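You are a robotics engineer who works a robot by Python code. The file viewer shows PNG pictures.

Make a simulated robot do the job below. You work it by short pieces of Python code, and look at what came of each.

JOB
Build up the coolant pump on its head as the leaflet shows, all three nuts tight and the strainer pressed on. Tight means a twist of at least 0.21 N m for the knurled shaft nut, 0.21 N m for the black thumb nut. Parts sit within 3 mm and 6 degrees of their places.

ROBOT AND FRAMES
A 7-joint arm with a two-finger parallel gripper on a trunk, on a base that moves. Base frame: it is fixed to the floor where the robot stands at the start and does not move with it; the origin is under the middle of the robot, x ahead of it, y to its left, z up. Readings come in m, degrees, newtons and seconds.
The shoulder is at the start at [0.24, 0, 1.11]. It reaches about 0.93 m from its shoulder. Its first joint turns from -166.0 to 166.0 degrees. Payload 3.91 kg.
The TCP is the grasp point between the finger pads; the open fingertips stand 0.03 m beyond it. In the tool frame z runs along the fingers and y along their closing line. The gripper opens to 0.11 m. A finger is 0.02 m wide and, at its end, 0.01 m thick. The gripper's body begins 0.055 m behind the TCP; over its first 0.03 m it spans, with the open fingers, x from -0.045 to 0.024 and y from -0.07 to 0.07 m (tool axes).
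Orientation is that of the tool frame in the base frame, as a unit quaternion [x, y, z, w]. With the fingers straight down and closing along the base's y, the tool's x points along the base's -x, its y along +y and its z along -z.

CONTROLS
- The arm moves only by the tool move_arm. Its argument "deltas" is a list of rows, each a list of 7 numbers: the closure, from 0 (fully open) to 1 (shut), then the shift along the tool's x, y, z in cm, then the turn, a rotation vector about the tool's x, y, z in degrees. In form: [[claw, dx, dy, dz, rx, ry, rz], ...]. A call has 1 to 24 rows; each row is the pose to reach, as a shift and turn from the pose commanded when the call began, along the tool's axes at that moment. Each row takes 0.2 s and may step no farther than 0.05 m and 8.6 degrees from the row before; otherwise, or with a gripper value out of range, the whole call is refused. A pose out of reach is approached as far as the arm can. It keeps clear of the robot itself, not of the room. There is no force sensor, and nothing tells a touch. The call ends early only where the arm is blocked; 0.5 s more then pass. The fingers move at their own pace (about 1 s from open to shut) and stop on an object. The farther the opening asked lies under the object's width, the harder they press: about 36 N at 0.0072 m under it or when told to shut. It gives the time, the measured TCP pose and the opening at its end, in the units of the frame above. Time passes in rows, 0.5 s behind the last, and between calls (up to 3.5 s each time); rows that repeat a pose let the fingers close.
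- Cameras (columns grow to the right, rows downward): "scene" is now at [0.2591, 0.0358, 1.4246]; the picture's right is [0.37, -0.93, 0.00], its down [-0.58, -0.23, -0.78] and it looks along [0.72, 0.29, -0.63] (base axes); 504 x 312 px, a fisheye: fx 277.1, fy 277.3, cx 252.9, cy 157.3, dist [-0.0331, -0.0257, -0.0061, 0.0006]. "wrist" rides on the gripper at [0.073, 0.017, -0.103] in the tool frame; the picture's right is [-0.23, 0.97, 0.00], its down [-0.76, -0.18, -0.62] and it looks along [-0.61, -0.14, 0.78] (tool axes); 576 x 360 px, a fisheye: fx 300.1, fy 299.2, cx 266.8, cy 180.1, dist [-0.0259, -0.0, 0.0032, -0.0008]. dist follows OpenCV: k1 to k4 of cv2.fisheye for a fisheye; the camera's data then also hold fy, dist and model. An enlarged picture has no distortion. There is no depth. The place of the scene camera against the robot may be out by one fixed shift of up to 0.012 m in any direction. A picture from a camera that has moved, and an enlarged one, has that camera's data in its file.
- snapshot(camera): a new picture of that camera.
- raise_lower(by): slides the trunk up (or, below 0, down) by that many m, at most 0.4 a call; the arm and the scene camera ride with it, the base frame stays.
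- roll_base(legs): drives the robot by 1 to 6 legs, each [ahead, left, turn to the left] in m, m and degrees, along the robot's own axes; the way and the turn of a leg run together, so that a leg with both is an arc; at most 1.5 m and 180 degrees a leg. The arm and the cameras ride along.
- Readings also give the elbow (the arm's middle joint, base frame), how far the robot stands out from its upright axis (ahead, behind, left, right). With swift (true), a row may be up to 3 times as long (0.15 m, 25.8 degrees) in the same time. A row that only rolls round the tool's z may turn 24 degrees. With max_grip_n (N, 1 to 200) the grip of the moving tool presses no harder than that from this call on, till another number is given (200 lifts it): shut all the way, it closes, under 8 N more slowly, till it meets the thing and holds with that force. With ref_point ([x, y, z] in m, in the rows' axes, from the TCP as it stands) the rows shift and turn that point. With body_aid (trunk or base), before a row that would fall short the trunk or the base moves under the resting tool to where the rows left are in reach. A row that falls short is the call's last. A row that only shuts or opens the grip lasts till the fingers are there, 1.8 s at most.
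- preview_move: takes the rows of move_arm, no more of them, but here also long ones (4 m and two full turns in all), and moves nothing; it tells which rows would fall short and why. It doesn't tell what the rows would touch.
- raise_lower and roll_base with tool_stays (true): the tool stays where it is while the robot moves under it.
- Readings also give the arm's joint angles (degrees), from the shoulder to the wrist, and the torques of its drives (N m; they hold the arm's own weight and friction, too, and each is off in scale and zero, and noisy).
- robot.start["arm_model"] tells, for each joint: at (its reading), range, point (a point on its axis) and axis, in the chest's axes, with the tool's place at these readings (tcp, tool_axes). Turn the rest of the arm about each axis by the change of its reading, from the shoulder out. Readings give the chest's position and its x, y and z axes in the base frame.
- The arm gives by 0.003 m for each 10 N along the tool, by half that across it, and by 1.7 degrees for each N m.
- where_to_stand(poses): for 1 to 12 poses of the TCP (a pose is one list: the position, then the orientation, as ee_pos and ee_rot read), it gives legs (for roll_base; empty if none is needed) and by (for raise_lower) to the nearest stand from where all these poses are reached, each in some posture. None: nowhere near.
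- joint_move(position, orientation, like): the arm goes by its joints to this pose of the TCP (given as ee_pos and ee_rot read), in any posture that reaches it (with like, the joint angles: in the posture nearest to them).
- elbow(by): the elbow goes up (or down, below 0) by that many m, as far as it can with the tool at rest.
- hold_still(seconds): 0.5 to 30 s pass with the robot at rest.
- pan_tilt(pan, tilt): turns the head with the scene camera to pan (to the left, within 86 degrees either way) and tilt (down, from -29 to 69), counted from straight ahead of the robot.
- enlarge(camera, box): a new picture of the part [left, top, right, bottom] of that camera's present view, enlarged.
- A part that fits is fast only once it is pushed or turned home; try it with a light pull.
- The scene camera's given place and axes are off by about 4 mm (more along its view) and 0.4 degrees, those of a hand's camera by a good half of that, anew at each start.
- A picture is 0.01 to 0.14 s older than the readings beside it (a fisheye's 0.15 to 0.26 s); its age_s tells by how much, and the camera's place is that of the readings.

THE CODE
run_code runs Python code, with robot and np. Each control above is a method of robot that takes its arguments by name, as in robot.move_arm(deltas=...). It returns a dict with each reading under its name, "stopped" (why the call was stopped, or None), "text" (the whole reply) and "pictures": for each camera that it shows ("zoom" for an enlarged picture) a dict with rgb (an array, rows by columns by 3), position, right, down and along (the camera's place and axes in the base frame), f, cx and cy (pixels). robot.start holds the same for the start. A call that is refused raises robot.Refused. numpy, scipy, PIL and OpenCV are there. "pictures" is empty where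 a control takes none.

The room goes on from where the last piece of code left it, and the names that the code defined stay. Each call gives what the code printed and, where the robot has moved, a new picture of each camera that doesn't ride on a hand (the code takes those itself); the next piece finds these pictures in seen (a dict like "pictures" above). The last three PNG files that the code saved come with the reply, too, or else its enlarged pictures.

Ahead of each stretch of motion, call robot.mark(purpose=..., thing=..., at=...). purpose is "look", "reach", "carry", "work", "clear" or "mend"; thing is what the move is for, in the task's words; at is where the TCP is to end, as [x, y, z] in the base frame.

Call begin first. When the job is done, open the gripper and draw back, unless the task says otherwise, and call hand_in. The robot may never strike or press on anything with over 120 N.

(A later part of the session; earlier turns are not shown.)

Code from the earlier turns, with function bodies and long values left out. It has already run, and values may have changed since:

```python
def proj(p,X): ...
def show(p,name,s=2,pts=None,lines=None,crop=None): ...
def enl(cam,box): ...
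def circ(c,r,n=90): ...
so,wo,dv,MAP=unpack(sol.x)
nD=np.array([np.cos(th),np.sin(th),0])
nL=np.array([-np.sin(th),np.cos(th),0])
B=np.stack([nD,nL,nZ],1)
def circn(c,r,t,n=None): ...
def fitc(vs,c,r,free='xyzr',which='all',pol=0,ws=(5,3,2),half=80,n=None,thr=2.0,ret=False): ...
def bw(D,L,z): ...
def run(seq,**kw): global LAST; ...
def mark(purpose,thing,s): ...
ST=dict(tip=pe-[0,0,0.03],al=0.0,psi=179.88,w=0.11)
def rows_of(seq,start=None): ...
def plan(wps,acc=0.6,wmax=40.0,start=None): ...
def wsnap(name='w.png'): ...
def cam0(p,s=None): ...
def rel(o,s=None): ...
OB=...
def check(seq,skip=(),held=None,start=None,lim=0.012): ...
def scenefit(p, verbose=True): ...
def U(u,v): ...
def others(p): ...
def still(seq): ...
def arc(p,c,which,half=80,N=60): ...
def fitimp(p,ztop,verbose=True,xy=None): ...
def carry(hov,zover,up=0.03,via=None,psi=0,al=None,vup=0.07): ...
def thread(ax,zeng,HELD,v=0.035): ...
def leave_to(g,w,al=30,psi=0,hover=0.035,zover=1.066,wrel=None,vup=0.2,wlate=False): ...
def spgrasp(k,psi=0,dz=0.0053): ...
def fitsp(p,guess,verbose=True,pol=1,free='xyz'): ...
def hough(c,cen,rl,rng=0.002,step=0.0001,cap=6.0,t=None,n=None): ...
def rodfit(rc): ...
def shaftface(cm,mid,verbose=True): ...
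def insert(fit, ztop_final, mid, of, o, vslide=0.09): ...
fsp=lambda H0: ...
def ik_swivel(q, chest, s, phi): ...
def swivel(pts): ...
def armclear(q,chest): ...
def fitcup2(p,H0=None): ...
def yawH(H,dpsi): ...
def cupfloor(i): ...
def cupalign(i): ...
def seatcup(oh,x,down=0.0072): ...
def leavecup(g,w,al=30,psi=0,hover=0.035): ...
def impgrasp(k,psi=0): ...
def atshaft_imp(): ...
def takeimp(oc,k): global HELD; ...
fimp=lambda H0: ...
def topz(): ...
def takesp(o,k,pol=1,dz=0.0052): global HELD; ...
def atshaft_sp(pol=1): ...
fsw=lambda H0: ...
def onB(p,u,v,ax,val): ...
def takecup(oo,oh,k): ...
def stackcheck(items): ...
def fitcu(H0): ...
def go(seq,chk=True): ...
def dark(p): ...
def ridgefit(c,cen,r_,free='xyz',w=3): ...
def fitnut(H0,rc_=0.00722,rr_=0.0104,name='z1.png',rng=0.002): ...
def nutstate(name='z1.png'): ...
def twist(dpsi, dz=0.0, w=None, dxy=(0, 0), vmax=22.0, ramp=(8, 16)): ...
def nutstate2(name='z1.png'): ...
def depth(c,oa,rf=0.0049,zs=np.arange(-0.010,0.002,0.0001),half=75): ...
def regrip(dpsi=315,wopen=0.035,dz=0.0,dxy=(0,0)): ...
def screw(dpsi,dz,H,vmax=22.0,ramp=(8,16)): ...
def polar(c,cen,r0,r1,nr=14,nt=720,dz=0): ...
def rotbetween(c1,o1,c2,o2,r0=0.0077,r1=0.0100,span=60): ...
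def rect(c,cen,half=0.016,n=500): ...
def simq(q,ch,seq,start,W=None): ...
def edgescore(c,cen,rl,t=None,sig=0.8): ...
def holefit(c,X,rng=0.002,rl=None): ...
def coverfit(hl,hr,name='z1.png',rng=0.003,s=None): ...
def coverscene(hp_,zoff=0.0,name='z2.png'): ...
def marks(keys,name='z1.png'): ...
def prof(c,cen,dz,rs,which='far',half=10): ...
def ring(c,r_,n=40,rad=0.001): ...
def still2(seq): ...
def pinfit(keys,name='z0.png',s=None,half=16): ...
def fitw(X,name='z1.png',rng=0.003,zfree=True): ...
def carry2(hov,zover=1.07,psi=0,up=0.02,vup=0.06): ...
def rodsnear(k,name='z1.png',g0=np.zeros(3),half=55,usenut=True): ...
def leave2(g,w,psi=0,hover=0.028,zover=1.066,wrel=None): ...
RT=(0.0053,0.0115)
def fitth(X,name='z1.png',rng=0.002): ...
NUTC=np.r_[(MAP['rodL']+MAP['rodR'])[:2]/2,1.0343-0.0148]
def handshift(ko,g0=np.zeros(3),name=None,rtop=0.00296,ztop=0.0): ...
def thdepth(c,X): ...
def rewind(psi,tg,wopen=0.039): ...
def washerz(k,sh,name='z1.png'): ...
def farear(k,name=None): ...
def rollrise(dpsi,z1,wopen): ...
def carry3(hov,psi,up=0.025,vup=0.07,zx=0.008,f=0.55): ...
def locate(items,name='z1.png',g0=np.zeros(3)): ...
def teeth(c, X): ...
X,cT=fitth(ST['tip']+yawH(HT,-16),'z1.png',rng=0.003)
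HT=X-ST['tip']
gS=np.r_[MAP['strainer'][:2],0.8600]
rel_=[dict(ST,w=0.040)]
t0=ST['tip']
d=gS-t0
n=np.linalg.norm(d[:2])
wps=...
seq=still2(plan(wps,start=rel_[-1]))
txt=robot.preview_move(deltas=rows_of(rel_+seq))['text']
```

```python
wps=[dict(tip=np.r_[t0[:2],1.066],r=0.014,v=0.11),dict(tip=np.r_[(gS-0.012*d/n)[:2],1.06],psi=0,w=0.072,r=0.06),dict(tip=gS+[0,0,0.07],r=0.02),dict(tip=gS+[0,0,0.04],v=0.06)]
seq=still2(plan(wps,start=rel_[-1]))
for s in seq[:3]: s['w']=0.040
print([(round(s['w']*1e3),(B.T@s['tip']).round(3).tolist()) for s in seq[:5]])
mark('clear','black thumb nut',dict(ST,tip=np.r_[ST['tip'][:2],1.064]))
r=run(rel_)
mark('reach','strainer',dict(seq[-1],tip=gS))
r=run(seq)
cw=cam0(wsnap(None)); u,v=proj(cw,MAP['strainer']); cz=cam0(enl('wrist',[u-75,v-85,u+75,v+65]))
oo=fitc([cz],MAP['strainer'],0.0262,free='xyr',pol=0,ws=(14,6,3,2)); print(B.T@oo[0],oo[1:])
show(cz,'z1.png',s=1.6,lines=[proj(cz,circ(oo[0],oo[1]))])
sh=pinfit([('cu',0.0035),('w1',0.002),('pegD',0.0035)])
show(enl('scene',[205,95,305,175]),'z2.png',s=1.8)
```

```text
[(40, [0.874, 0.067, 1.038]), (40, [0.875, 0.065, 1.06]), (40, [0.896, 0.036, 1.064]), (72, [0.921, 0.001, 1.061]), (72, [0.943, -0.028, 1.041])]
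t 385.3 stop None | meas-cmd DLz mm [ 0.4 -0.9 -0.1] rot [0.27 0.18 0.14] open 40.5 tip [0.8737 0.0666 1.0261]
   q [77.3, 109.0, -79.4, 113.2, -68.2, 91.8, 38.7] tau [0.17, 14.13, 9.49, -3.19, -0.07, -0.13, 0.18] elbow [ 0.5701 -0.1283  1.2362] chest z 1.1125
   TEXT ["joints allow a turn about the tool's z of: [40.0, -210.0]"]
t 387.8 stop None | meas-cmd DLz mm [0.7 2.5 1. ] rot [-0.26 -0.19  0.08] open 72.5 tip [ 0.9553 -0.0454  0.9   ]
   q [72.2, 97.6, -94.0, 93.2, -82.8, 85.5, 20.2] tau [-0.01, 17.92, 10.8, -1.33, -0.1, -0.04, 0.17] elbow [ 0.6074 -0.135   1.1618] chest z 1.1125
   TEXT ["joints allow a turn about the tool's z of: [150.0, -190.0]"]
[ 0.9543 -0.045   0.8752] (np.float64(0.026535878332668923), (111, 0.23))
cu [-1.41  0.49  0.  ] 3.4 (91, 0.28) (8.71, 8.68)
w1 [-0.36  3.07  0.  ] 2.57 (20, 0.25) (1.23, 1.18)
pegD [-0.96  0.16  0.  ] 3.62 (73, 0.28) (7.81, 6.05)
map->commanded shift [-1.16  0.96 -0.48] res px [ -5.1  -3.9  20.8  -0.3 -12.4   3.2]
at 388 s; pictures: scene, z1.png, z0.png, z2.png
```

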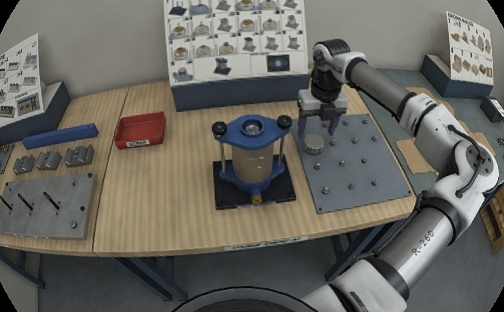

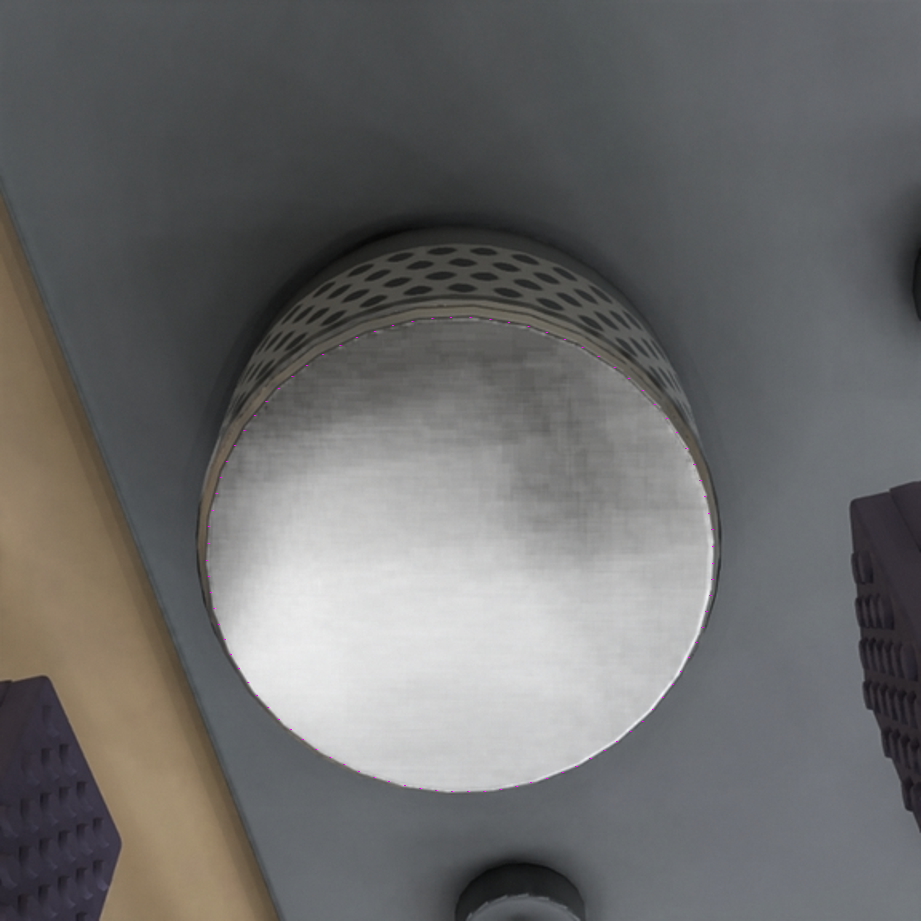

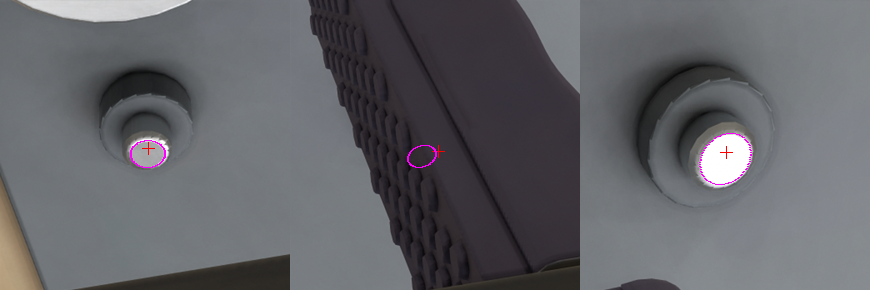

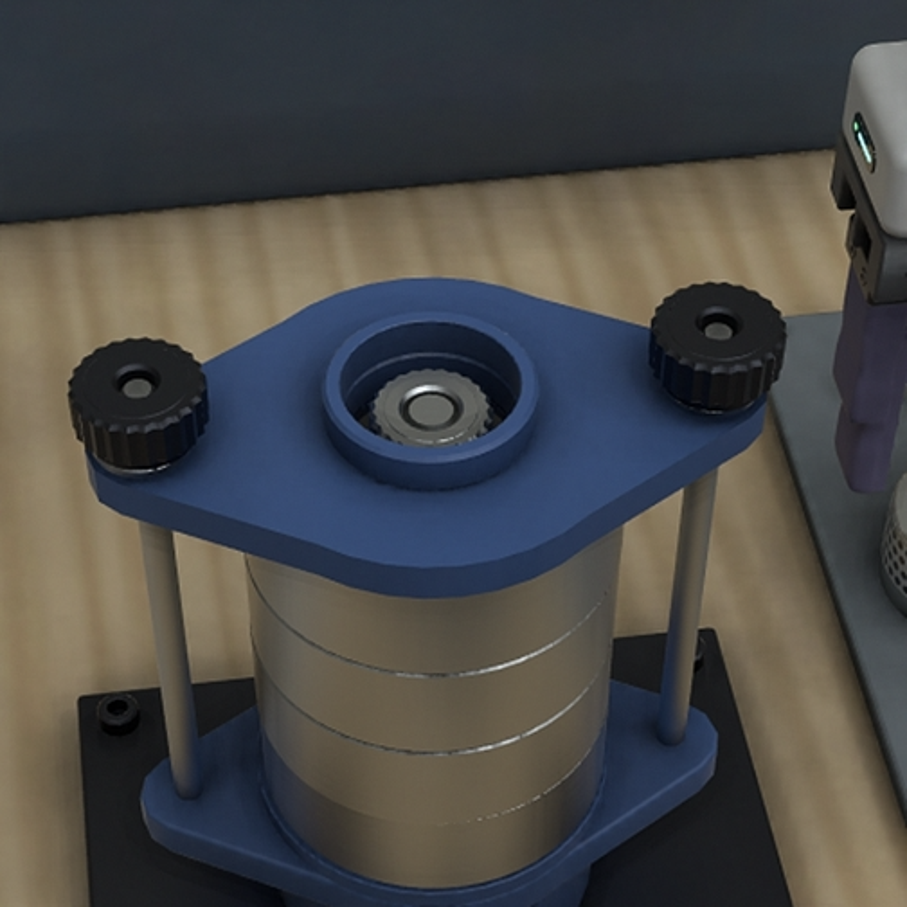

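```python
ob_=fitc([cz],np.r_[oo[0][:2],0.8463],0.0275,free='z',which='near',half=35,pol=0,ws=(10,4,2),thr=0.8); print('bottom',ob_[0][2],ob_[2],'height',oo[0][2]-ob_[0][2])
RS=0.02653
def fits(X,name='z1.png',rng=0.002):
    cw=cam0(wsnap(None)); u,v=proj(cw,X); c=cam0(enl('wrist',[u-80,v-90,u+80,v+70]))
    g,sc=hough(c,X,[(RS,0)],rng=rng,cap=12.); o=fitc([c],g,RS,free='xyz',pol=0,ws=(5,3,2)); print('strainer top',B.T@o[0],'rel',rel(o),o[2])
    if name: show(c,name,s=1.5,lines=[proj(c,circ(o[0],RS,120))])
    return o[0],c
gS=oo[0]-[0,0,0.0155]
seq=plan([dict(tip=gS+[0,0,0.02],v=0.09,r=0.008),dict(tip=gS,v=0.05)],acc=0.35); seq=still(seq)+[dict(seq[-1],w=0.0)]
mark('reach','strainer',seq[-1])
r=run(seq,max_grip_n=200)
X,cS=fits(oo[0],'z0.png'); HS=X-ST['tip']
assert 0.052<r['opening']<0.056 and np.hypot(*HS[:2])<0.002
del OB['strainer']
hov=np.r_[bw(0.8738,0.1315,0)[:2]-HS[:2],1.062]
t=ST['tip']; d=hov-t; n=np.linalg.norm(d[:2])
wps=[dict(tip=t+[0,0,0.025],v=0.07,r=0.01),dict(tip=np.r_[(t+0.1*d)[:2],1.08],r=0.06),dict(tip=np.r_[(hov-0.012*d/n)[:2],1.078],r=0.014,v=0.18),dict(tip=hov,v=0.05)]
seq=still2(plan(wps,acc=0.5))
check(seq,held=(0.0275,0.0275,HS[2]-0.030,HS[2]),lim=0.03)
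mark('carry','strainer',dict(seq[-1],tip=np.r_[hov[:2],1.0325]))
r=go(seq)
X,cS=fits(ST['tip']+HS,'z0.png'); HS=X-ST['tip']
cw=cam0(wsnap(None)); show(cw,'w.png',s=1.8)
show(enl('scene',[205,95,305,175]),'z2.png',s=1.8)
```

```text
bottom 0.8544767391584362 (35, 0.3) height 0.02073387872644994
t 390.1 stop None | meas-cmd DLz mm [ 0.2  0.  -0.2] rot [-0.17 -0.32  0.08] open 53.8 tip [ 0.9543 -0.045   0.8597]
   q [72.0, 94.8, -97.2, 93.5, -85.8, 82.5, 20.6] tau [-0.09, 18.06, 10.22, -1.19, -0.12, -0.01, 0.12] elbow [ 0.6086 -0.1403  1.1381] chest z 1.1125
   TEXT ["joints allow a turn about the tool's z of: [150.0, -190.0]"]
strainer top [ 0.9546 -0.045   0.8757] rel [ 0.26  0.08 15.98] (113, 0.24)
clear(mm,row): {'pegD/tip': (19.7, 1), 'pegD/part': (28.3, 1), 'nutR/part': (24.0, 13), 'rodR/part': (28.3, 11), 'boss/part': (19.9, 13), 'nutL/part': (25.0, 13), 'shaft/part': (26.0, 13), 'nutR/tip': (27.8, 13), 'cover/part': (29.9, 13), 'nutL/tip': (28.6, 13)}
15 every row is in reach
t 393.3 stop None | meas-cmd DLz mm [1.4 0.7 1.6] rot [-0.17 -0.32  0.08] open 53.8 tip [0.8735 0.1314 1.062 ]
   q [70.2, 110.9, -74.2, 113.4, -64.7, 95.2, 47.1] tau [0.28, 12.97, 9.71, -3.76, -0.19, -0.09, 0.04] elbow [ 0.6062 -0.1076  1.2503] chest z 1.1113
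   TEXT ["joints allow a turn about the tool's z of: [50.0, -220.0]"]
strainer top [0.8738 0.1315 1.078 ] rel [ 0.3   0.09 16.01] (112, 0.23)
at 393 s; pictures: scene, z0.png, w.png, z2.png
```

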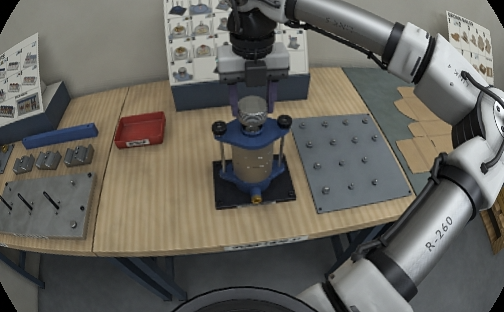

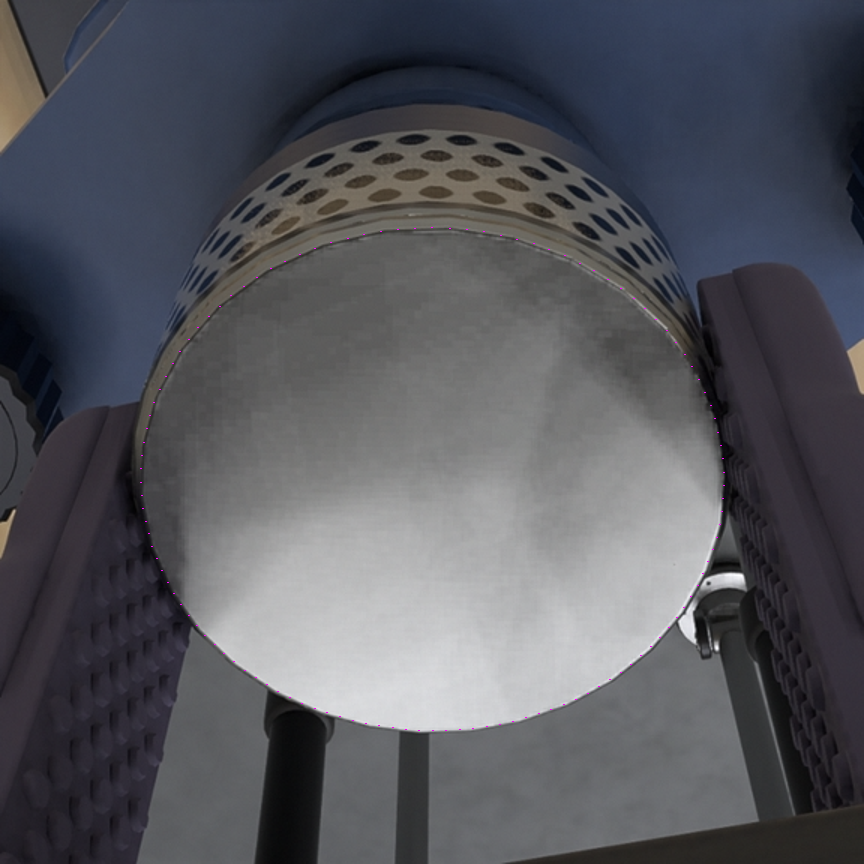

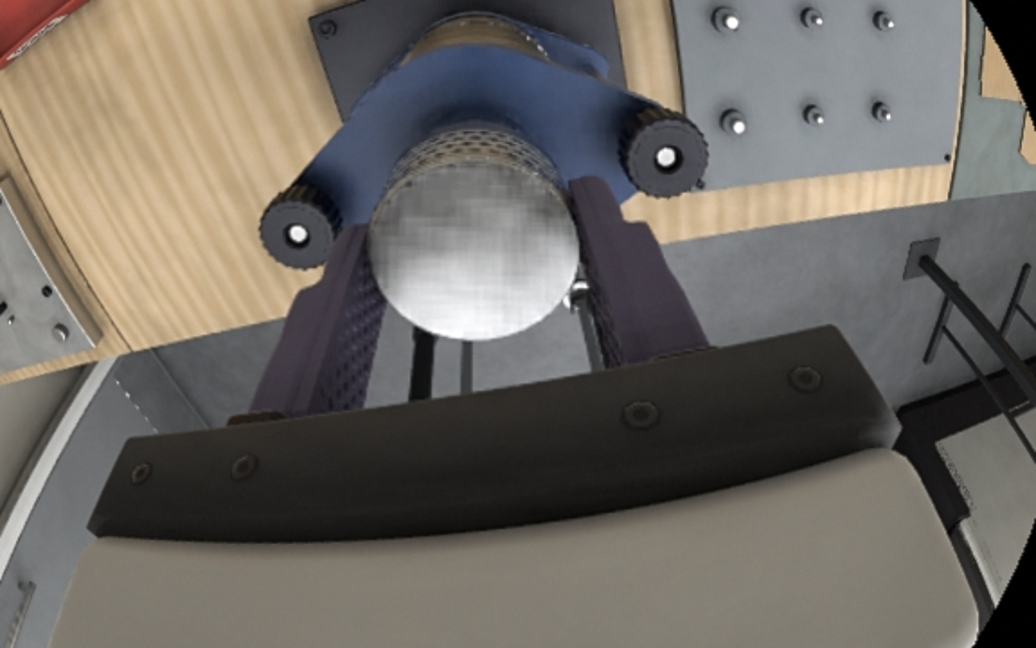

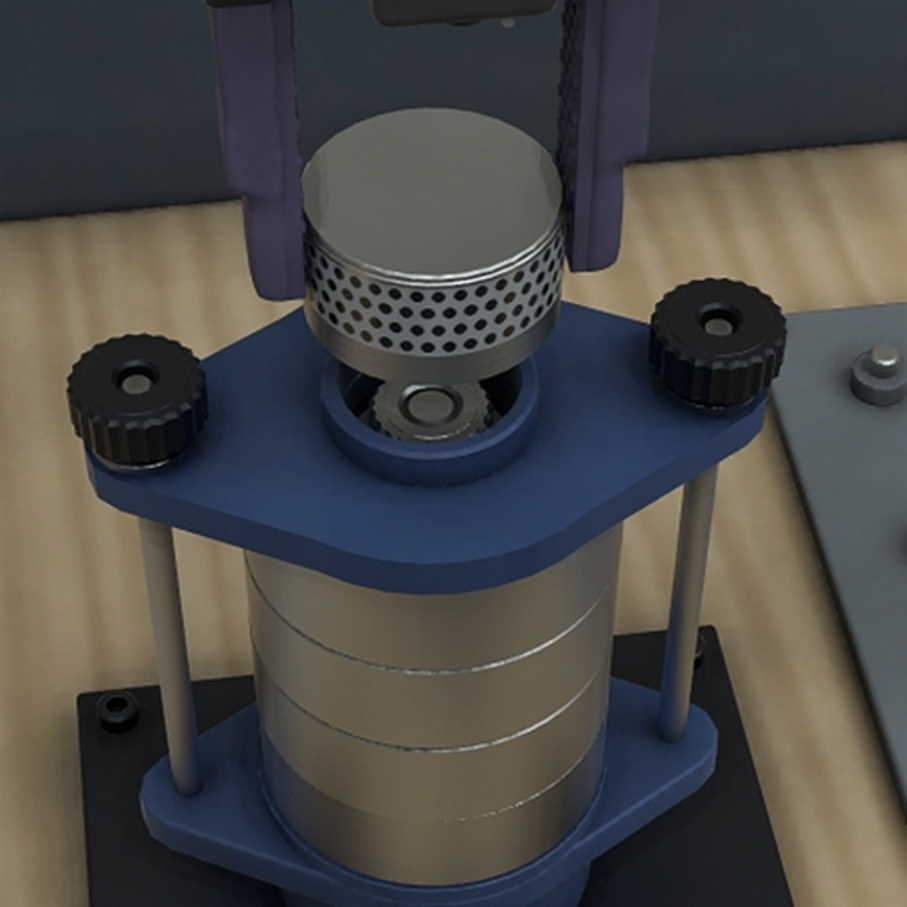

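```python
def rods2(g0=np.zeros(3)):
    cw=cam0(wsnap(None)); o=[]; cs_=[]
    for k in('rodL','rodR'):
        u,v=proj(cw,MAP[k]+g0); c=cam0(enl('wrist',[u-24,v-24,u+24,v+24])); cs_.append(c)
        g,sc=hough(c,MAP[k]+g0,[(0.00296,0)],rng=0.004,cap=30.); o.append(fitc([c],g,0.00296,free='xy',pol=0,ws=(2,2)))
    kk=0.128/np.linalg.norm(o[0][0]-o[1][0]); P=[c['position']+(a[0]-c['position'])*kk for c,a in zip(cs_,o)]
    mid=(P[0]+P[1])/2; d=P[0]-P[1]; print('rods: mid',B.T@mid,'yaw %.2f'%np.degrees(np.arctan2(-d@nD,d@nL)),[a[2] for a in o]); return mid
mid=rods2()
cb2=cam0(enl('wrist',[225,55,305,115])); t=arc(cb2,mid,'near',38,60); zP=mid[2]-0.0162
rl=[(0.024,0),(0.024,0.009)]
g,sc=hough(cb2,np.r_[mid[:2],zP],rl,rng=0.002,t=t,cap=2.); print('boss',B.T@g,sc)
ze=[(edgescore(cb2,X+[0,0,-h],[(0.0272,0)],t),h) for h in np.arange(0.026,0.033,0.0002)]; print('height',max(ze))
show(dict(cb2,rgb=np.clip(cb2['rgb']*1.6,0,255).astype(np.uint8)),'z1.png',s=1.6,lines=[proj(cb2,circn(g+[0,0,dz],r_,t)) for r_,dz in rl]+[proj(cb2,circn(X-[0,0,max(ze)[1]],0.0272,t))])
print('rods mid - strainer',(B.T@(mid-X)*1e3).round(2))
cs=scenefit(enl('scene',[205,95,305,175]))
o1=fitc([cs],np.r_[NUTC[:2],1.078],RS,free='xyz',pol=0,ws=(8,3,2)); print('scene top',B.T@o1[0],o1[2])
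for h in(0.028,0.029,0.030):
    o2=fitc([cs],o1[0]-[0,0,h],0.0272,free='z',which='near',half=50,pol=0,ws=(5,3,2)); print('height',o1[0][2]-o2[0][2],o2[2])
```

```text
rods: mid [0.8725 0.1321 1.0332] yaw -0.02 [(120, 0.15), (120, 0.19)]
boss [0.8721 0.1322 1.017 ] (2.74, 2.64)
height (np.float64(2.8210748969060067), np.float64(0.029399999999999978))
rods mid - strainer [ -1.35   0.58 -44.85]
scene fit 3 [ 0.1 -0.2 -0.5  0.5  0.4 -0.3]
scene top [0.8679 0.1323 1.0847] (104, 0.19)
height 0.027844701987632225 (50, 0.11)
height 0.027844701630505897 (50, 0.11)
height 0.027844702357253448 (50, 0.11)
at 393 s; pictures: z1.png
```

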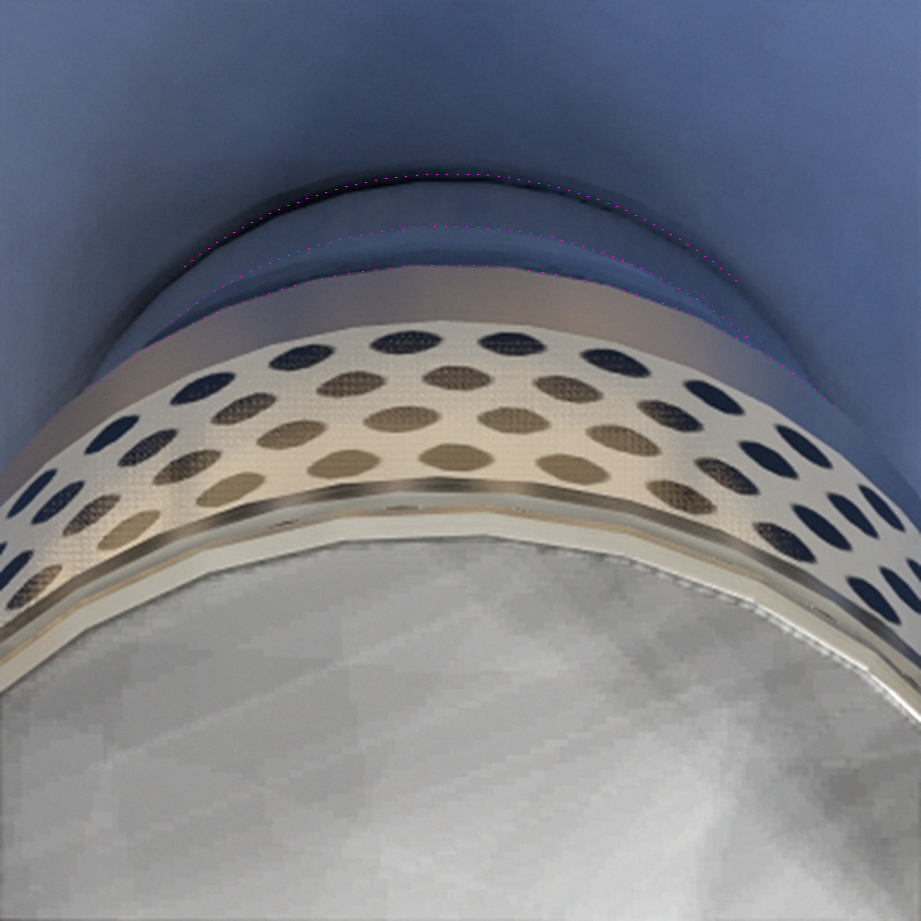

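```python
cB_=np.r_[(0.5*(g+mid))[:2]]
t1=np.r_[cB_-HS[:2],1.052]
seq=still2(plan([dict(tip=t1,v=0.04,r=0.004),dict(tip=np.r_[t1[:2],1.043],v=0.03,r=0.002),dict(tip=np.r_[t1[:2],1.0295],v=0.015)],acc=0.2))
mark('work','strainer',seq[-1])
r=run(seq)
def sstate(name='z0.png'):
    X,c=fits(ST['tip']+HS,name,rng=0.003); mid=rods2(np.r_[0,0,ZG]); print('strainer top over the rod ends %.1f mm'%((X[2]-mid[2])*1e3),'off',(B.T@(X-mid)*1e3)[:2].round(2),'hand high by %.1f'%((1.0343-mid[2])*1e3)); return X,mid
ZG=-0.002
X,mid=sstate()
cw=cam0(wsnap(None)); show(cw,'w.png',s=1.8)
show(enl('scene',[225,105,285,160]),'z2.png',s=1.8)
```

```text
t 395.4 stop None | meas-cmd DLz mm [0.5 1.3 3.6] rot [-0.17 -0.32  0.08] open 53.8 tip [0.872  0.1321 1.0295]
   q [70.4, 109.1, -77.2, 116.1, -67.5, 92.5, 48.2] tau [0.09, 12.74, 8.15, -3.31, -0.45, -0.29, 0.1] elbow [ 0.6092 -0.1149  1.2369] chest z 1.1115
   TEXT ["joints allow a turn about the tool's z of: [70.0, -220.0]"]
strainer top [0.8723 0.1322 1.0455] rel [ 0.31  0.1  16.03] (111, 0.24)
rods: mid [0.873  0.1321 1.0324] yaw 0.01 [(120, 0.39), (120, 0.19)]
strainer top over the rod ends 13.1 mm off [-0.74  0.09] hand high by 1.9
at 395 s; pictures: scene, z0.png, w.png, z2.png
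```

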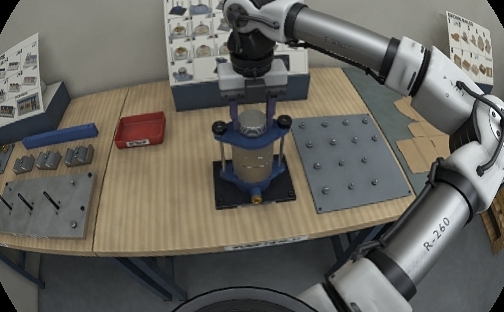

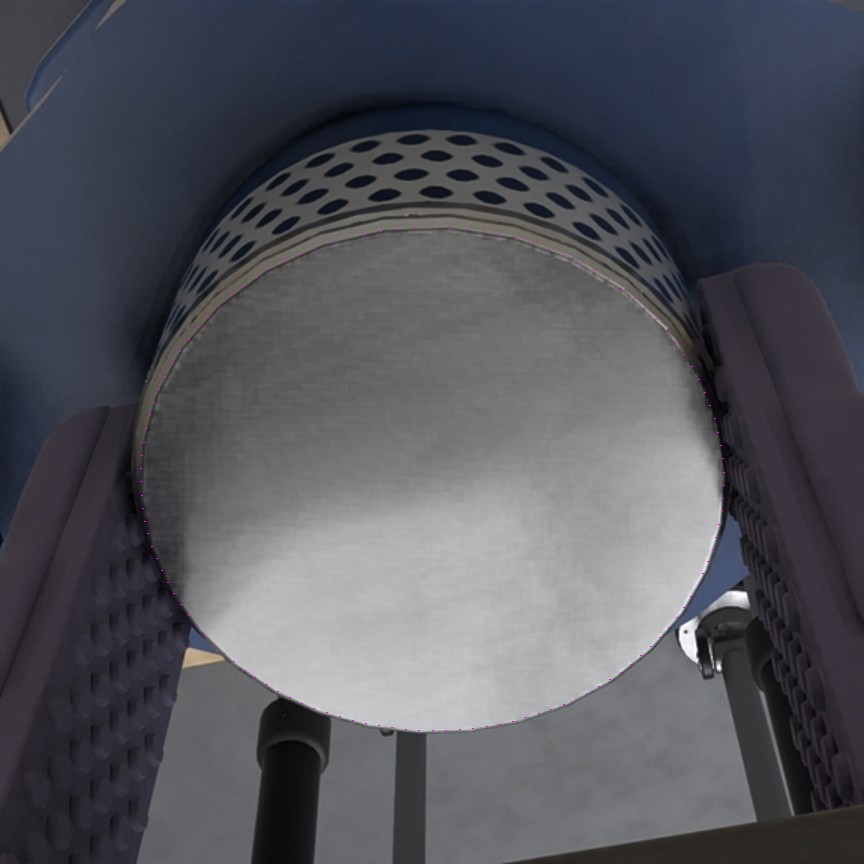

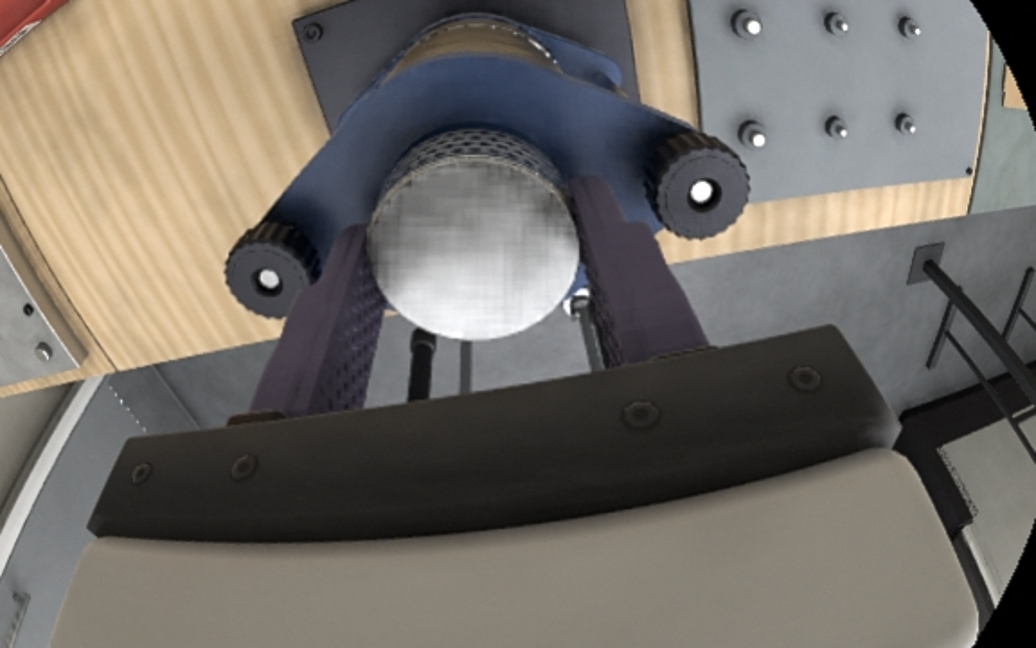

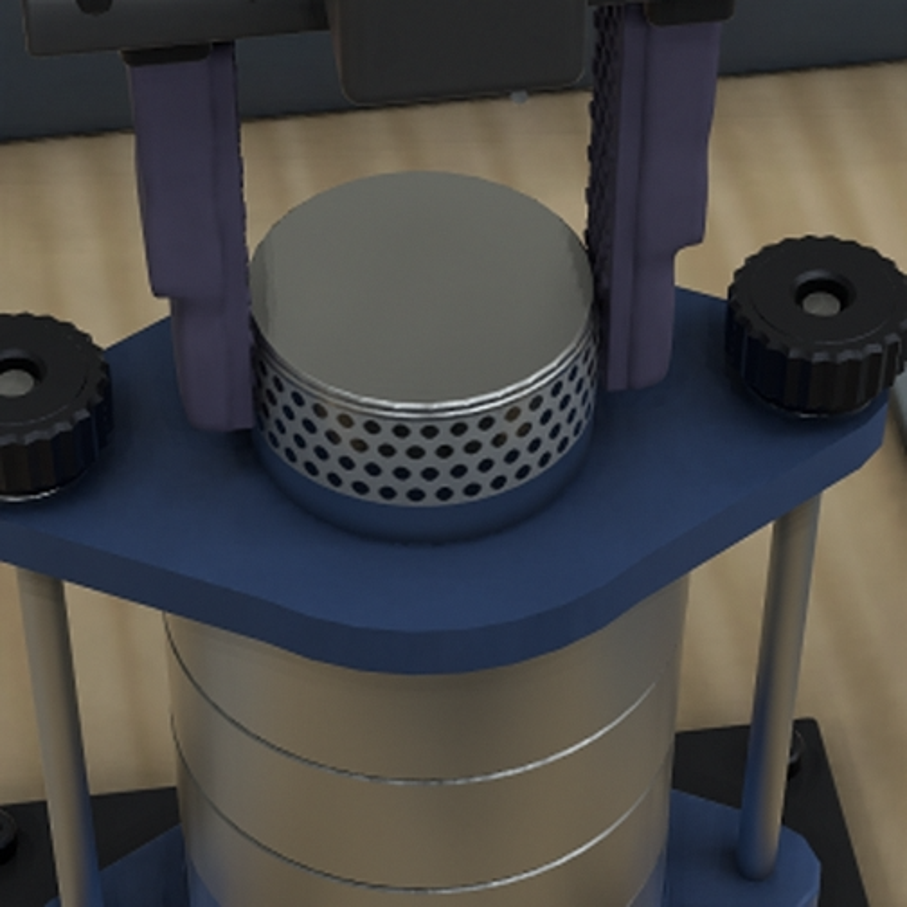

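```python
z0_=ST['tip'][2]
seq=still(plan([dict(tip=ST['tip']+np.r_[0.0003*nD[:2],-0.0075],v=0.012)],acc=0.1))
mark('work','strainer',seq[-1])
r=run(seq)
ZG=-0.008
X,mid=sstate()
show(enl('scene',[225,105,285,160]),'z2.png',s=1.8)
```

```text
t 396.5 stop None | meas-cmd DLz mm [ 0.4  1.3 11. ] rot [-0.1  -0.56  0.31] open 53.8 tip [0.8723 0.1321 1.022 ]
   q [70.5, 109.0, -77.3, 116.2, -67.9, 92.2, 48.0] tau [0.77, 8.47, 1.6, 0.26, 0.02, 0.32, 0.16] elbow [ 0.6083 -0.115   1.2385] chest z 1.1127
   TEXT ["joints allow a turn about the tool's z of: [80.0, -220.0]"]
strainer top [0.8727 0.1321 1.0382] rel [ 0.43  0.06 16.24] (112, 0.3)
rods: mid [0.8729 0.1321 1.0249] yaw 0.00 [(120, 0.19), (119, 0.35)]
strainer top over the rod ends 13.3 mm off [-0.2   0.03] hand high by 9.4
at 397 s; pictures: scene, z0.png, z2.png
```

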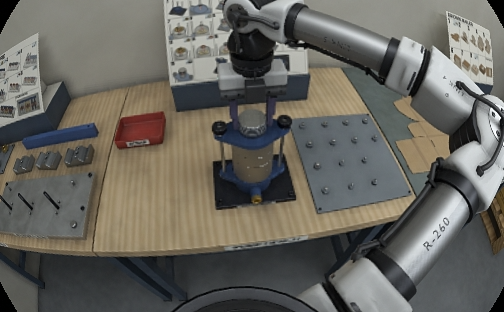

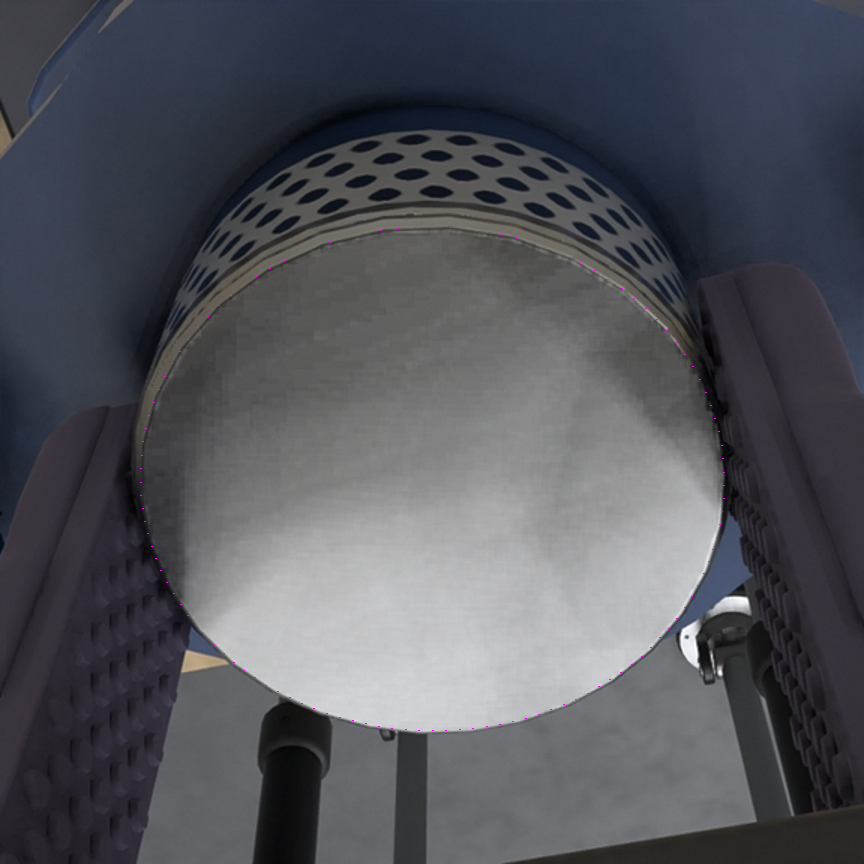

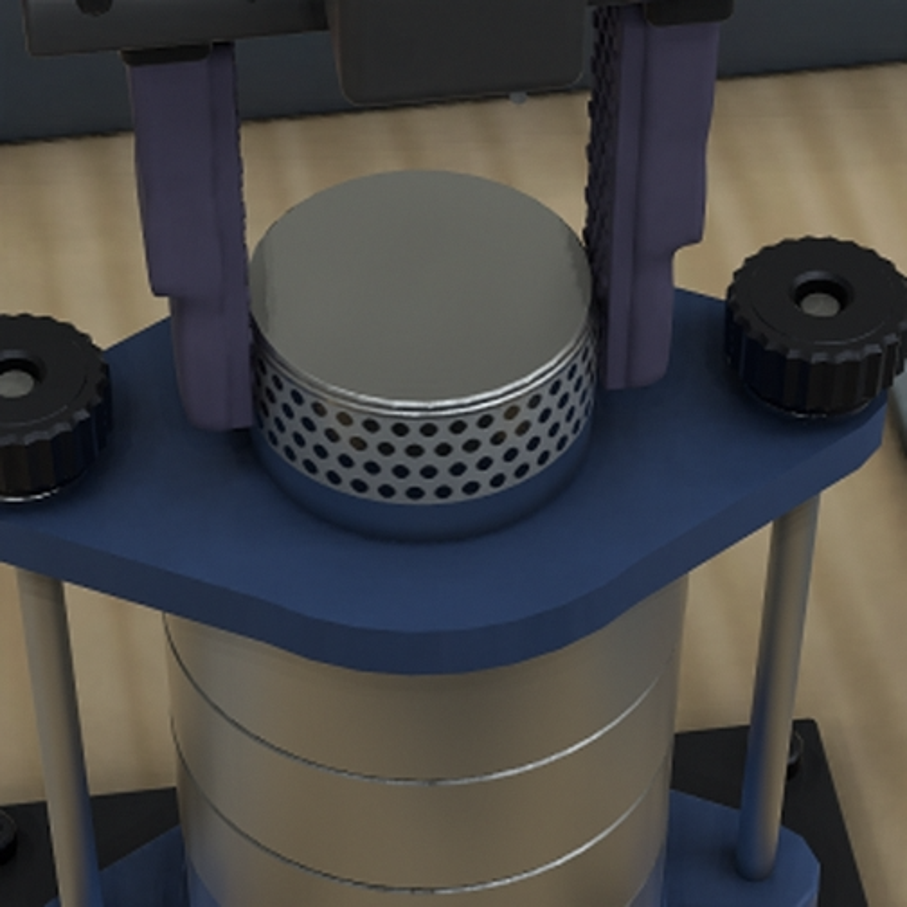

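```python
seq=still2(plan([dict(tip=np.r_[ST['tip'][:2],1.0328],v=0.02)],acc=0.15))
mark('work','strainer',seq[-1])
r=run(seq)
ZG=0.001
X,mid=sstate()
show(enl('scene',[225,105,285,160]),'z2.png',s=1.8)
```

```text
t 397.8 stop None | meas-cmd DLz mm [0.5 1.3 0.2] rot [-0.17 -0.32  0.2 ] open 53.8 tip [0.8723 0.1321 1.0328]
   q [70.4, 108.5, -76.7, 116.2, -67.9, 93.0, 48.3] tau [0.0, 13.83, 10.33, -3.92, -0.3, -0.06, 0.18] elbow [ 0.6076 -0.1152  1.2326] chest z 1.111
   TEXT ["joints allow a turn about the tool's z of: [70.0, -220.0]"]
strainer top [0.8727 0.1321 1.0492] rel [ 0.44  0.07 16.42] (110, 0.34)
rods: mid [0.8729 0.132  1.0358] yaw -0.18 [(120, 0.48), (120, 0.42)]
strainer top over the rod ends 13.4 mm off [-0.13  0.11] hand high by -1.5
at 398 s; pictures: scene, z0.png, z2.png
```

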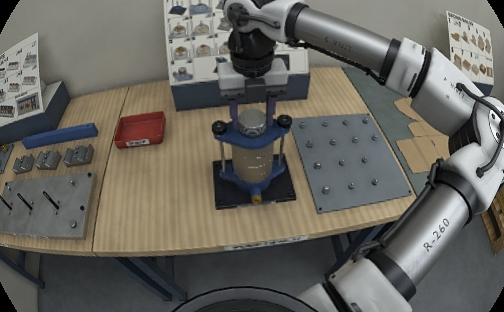

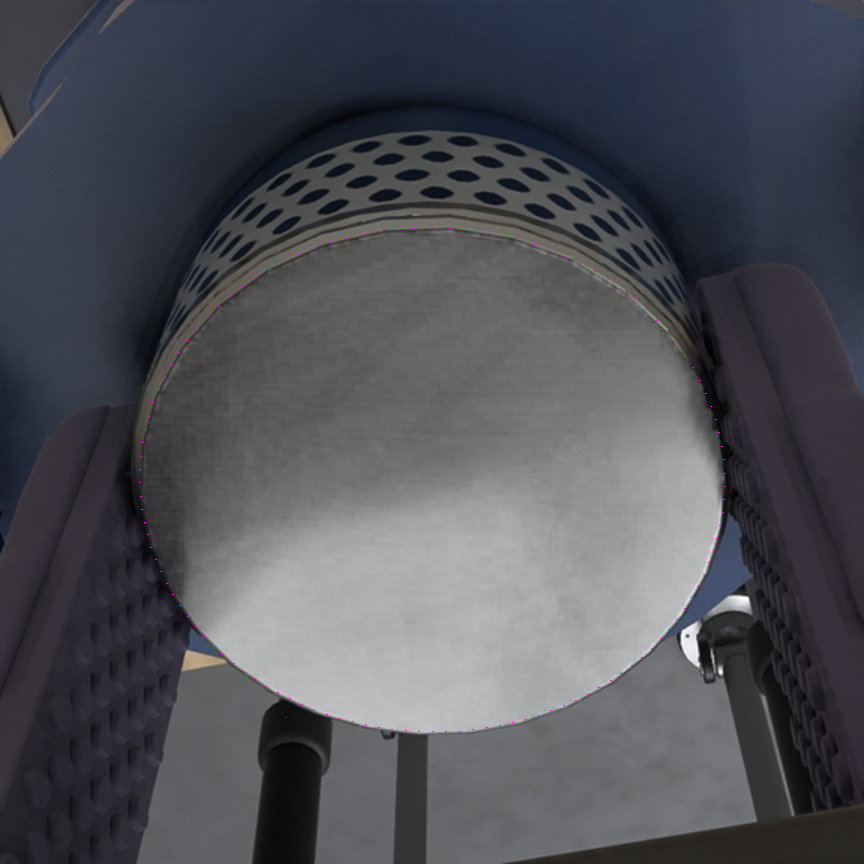

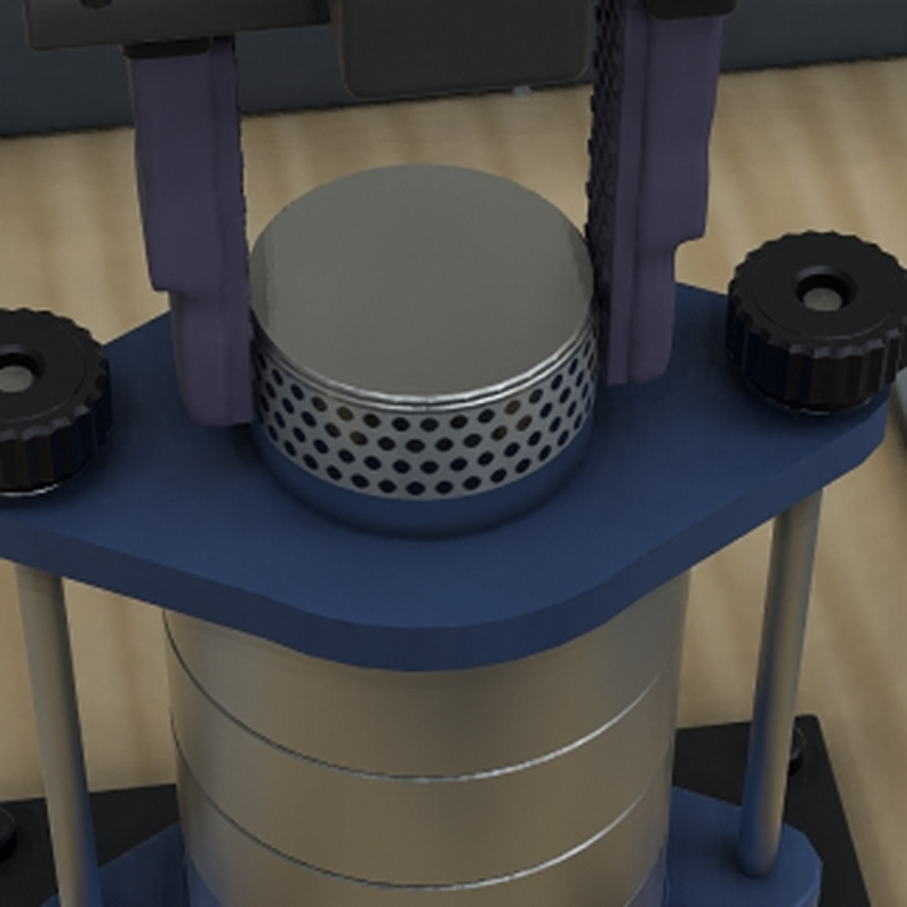

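```python
seq=still2([dict(ST,tip=ST['tip']+[0,0,0.001]),dict(ST,tip=ST['tip']+[0,0,0.002])])
r=run(seq)
ZG=0.003
X,mid=sstate()
show(enl('scene',[225,105,285,160]),'z2.png',s=1.8)
```

```text
t 398.9 stop None | meas-cmd DLz mm [ 1.   0.3 -0.2] rot [-0.15 -0.21  0.08] open 53.8 tip [0.8723 0.1321 1.0348]
   q [70.2, 108.7, -76.5, 115.8, -67.5, 93.4, 48.3] tau [-0.39, 12.83, 9.45, -3.44, -0.23, -0.07, 0.11] elbow [ 0.6104 -0.112   1.2328] chest z 1.1111
   TEXT ["joints allow a turn about the tool's z of: [70.0, -220.0]"]
strainer top [0.8727 0.1322 1.0512] rel [ 0.38  0.1  16.36] (113, 0.29)
rods: mid [0.8726 0.132  1.0341] yaw -0.03 [(105, 0.37), (89, 0.4)]
strainer top over the rod ends 17.1 mm off [0.1  0.22] hand high by 0.2
at 399 s; pictures: scene, z0.png, z2.png
```

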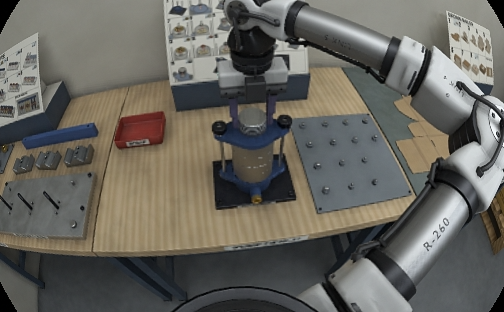

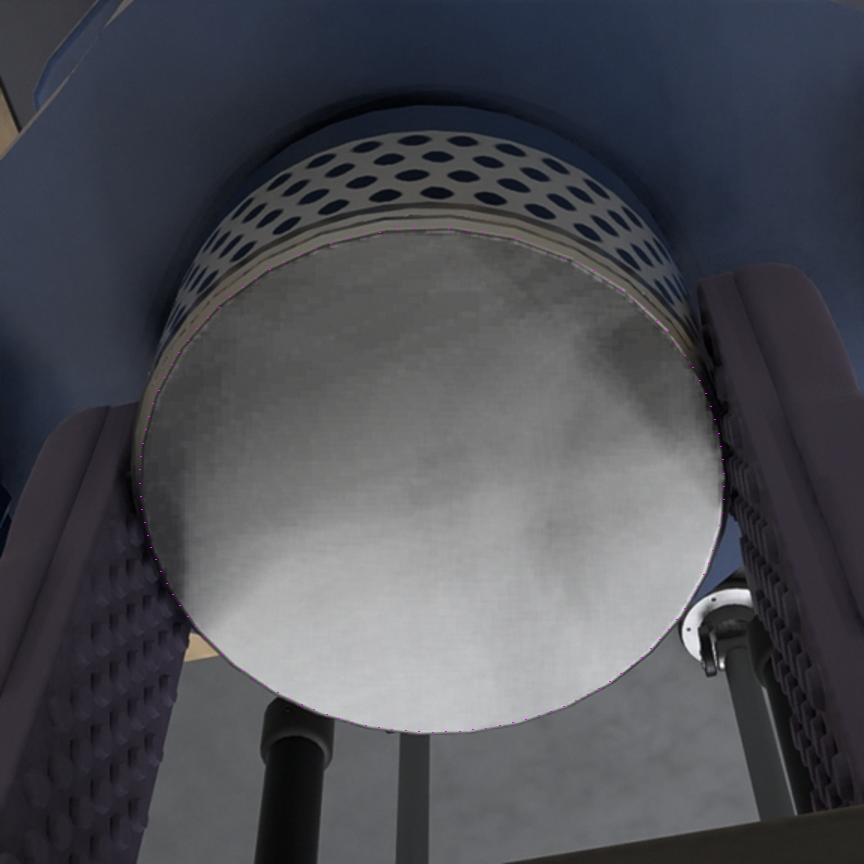

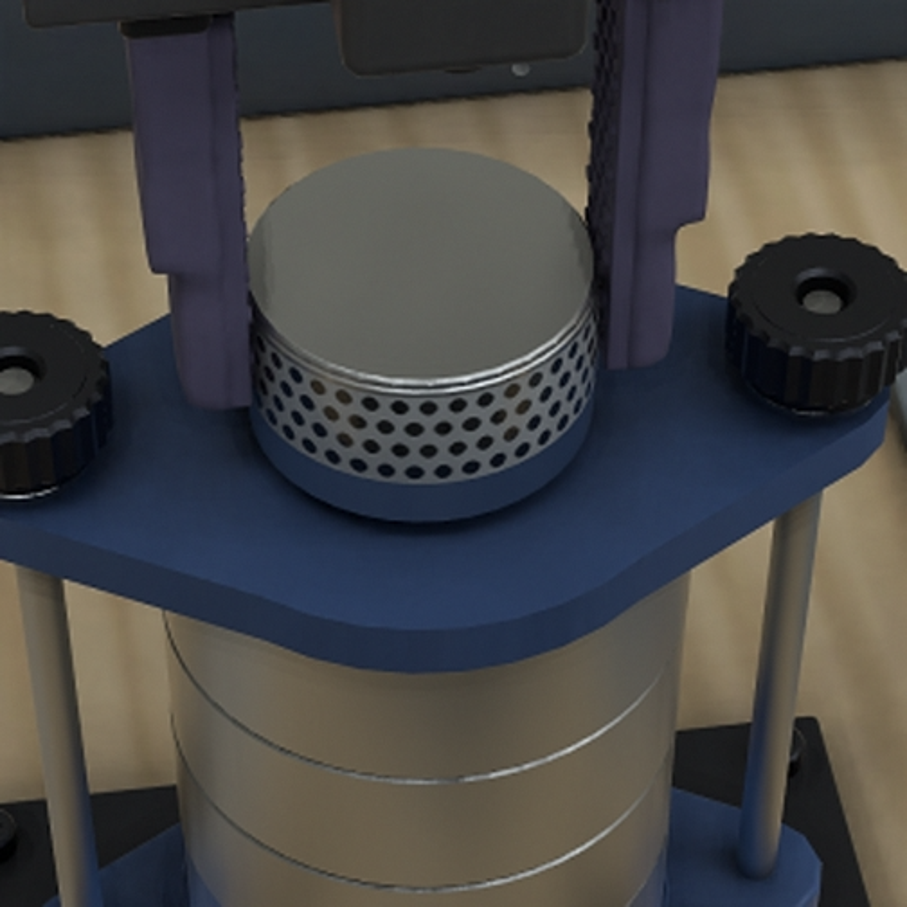

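```python
mid0=(MAP['rodL']+MAP['rodR'])/2
cwS=cam0(enl('wrist',[185,50,345,210])); cwS['position']=cwS['position']+(mid0-mid)
p=enl('scene',[205,95,305,175]); csS=scenefit(p)
Xm=X+(mid0-mid)
# the scene camera checked on the thumb nuts' rings
for k,dz in(('rodL',0.0021),('rodR',0.0025)):
    g,sc=hough(csS,MAP[k]+[0,0,dz],[(RT[0],0)],rng=0.002); o=fitc([csS],g,RT[0],free='xy',pol=0,ws=(2,2)); print(k,(B.T@(o[0]-MAP[k]-[0,0,dz])*1e3).round(2),o[2])
ot=fitc([cwS,csS],Xm,RS,free='xyzr',pol=0,ws=(4,3,2)); print('top',B.T@ot[0],ot[1:], 'over rods %.2f'%((ot[0][2]-1.0343)*1e3))
ob_=fitc([cwS,csS],ot[0]-[0,0,0.0285],0.0273,free='zr',which='near',half=45,pol=0,ws=(4,3,2),thr=1.0); print('bottom',B.T@ob_[0],ob_[1:],'height %.2f'%((ot[0][2]-ob_[0][2])*1e3),'gap now %.2f'%((ob_[0][2]-1.0181)*1e3))
show(csS,'z2.png',s=4,crop=(140,80,340,290),lines=[proj(csS,circ(ot[0],ot[1],120)),proj(csS,circn(ob_[0],ob_[1],arc(csS,ob_[0],'near',60)))])
show(dict(cwS,rgb=np.clip(cwS['rgb']*1.5,0,255).astype(np.uint8)),'z1.png',s=1.6,lines=[proj(cwS,circ(ot[0],ot[1],120)),proj(cwS,circn(ob_[0],ob_[1],arc(cwS,ob_[0],'near',60)))])
```

```text
scene fit 3 [ 0.  -0.1 -0.3  0.4  0.3 -0.3]
rodL [ 0.17  0.04 -0.  ] (96, 0.13)
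rodR [ 0.18 -0.04 -0.  ] (106, 0.1)
top [0.8737 0.1321 1.0511] (np.float64(0.026629961239705117), (229, 0.32)) over rods 16.81
bottom [0.8737 0.1321 1.0223] (np.float64(0.027421604150030764), (120, 0.1)) height 28.84 gap now 4.17
at 399 s; pictures: z2.png, z1.png
```

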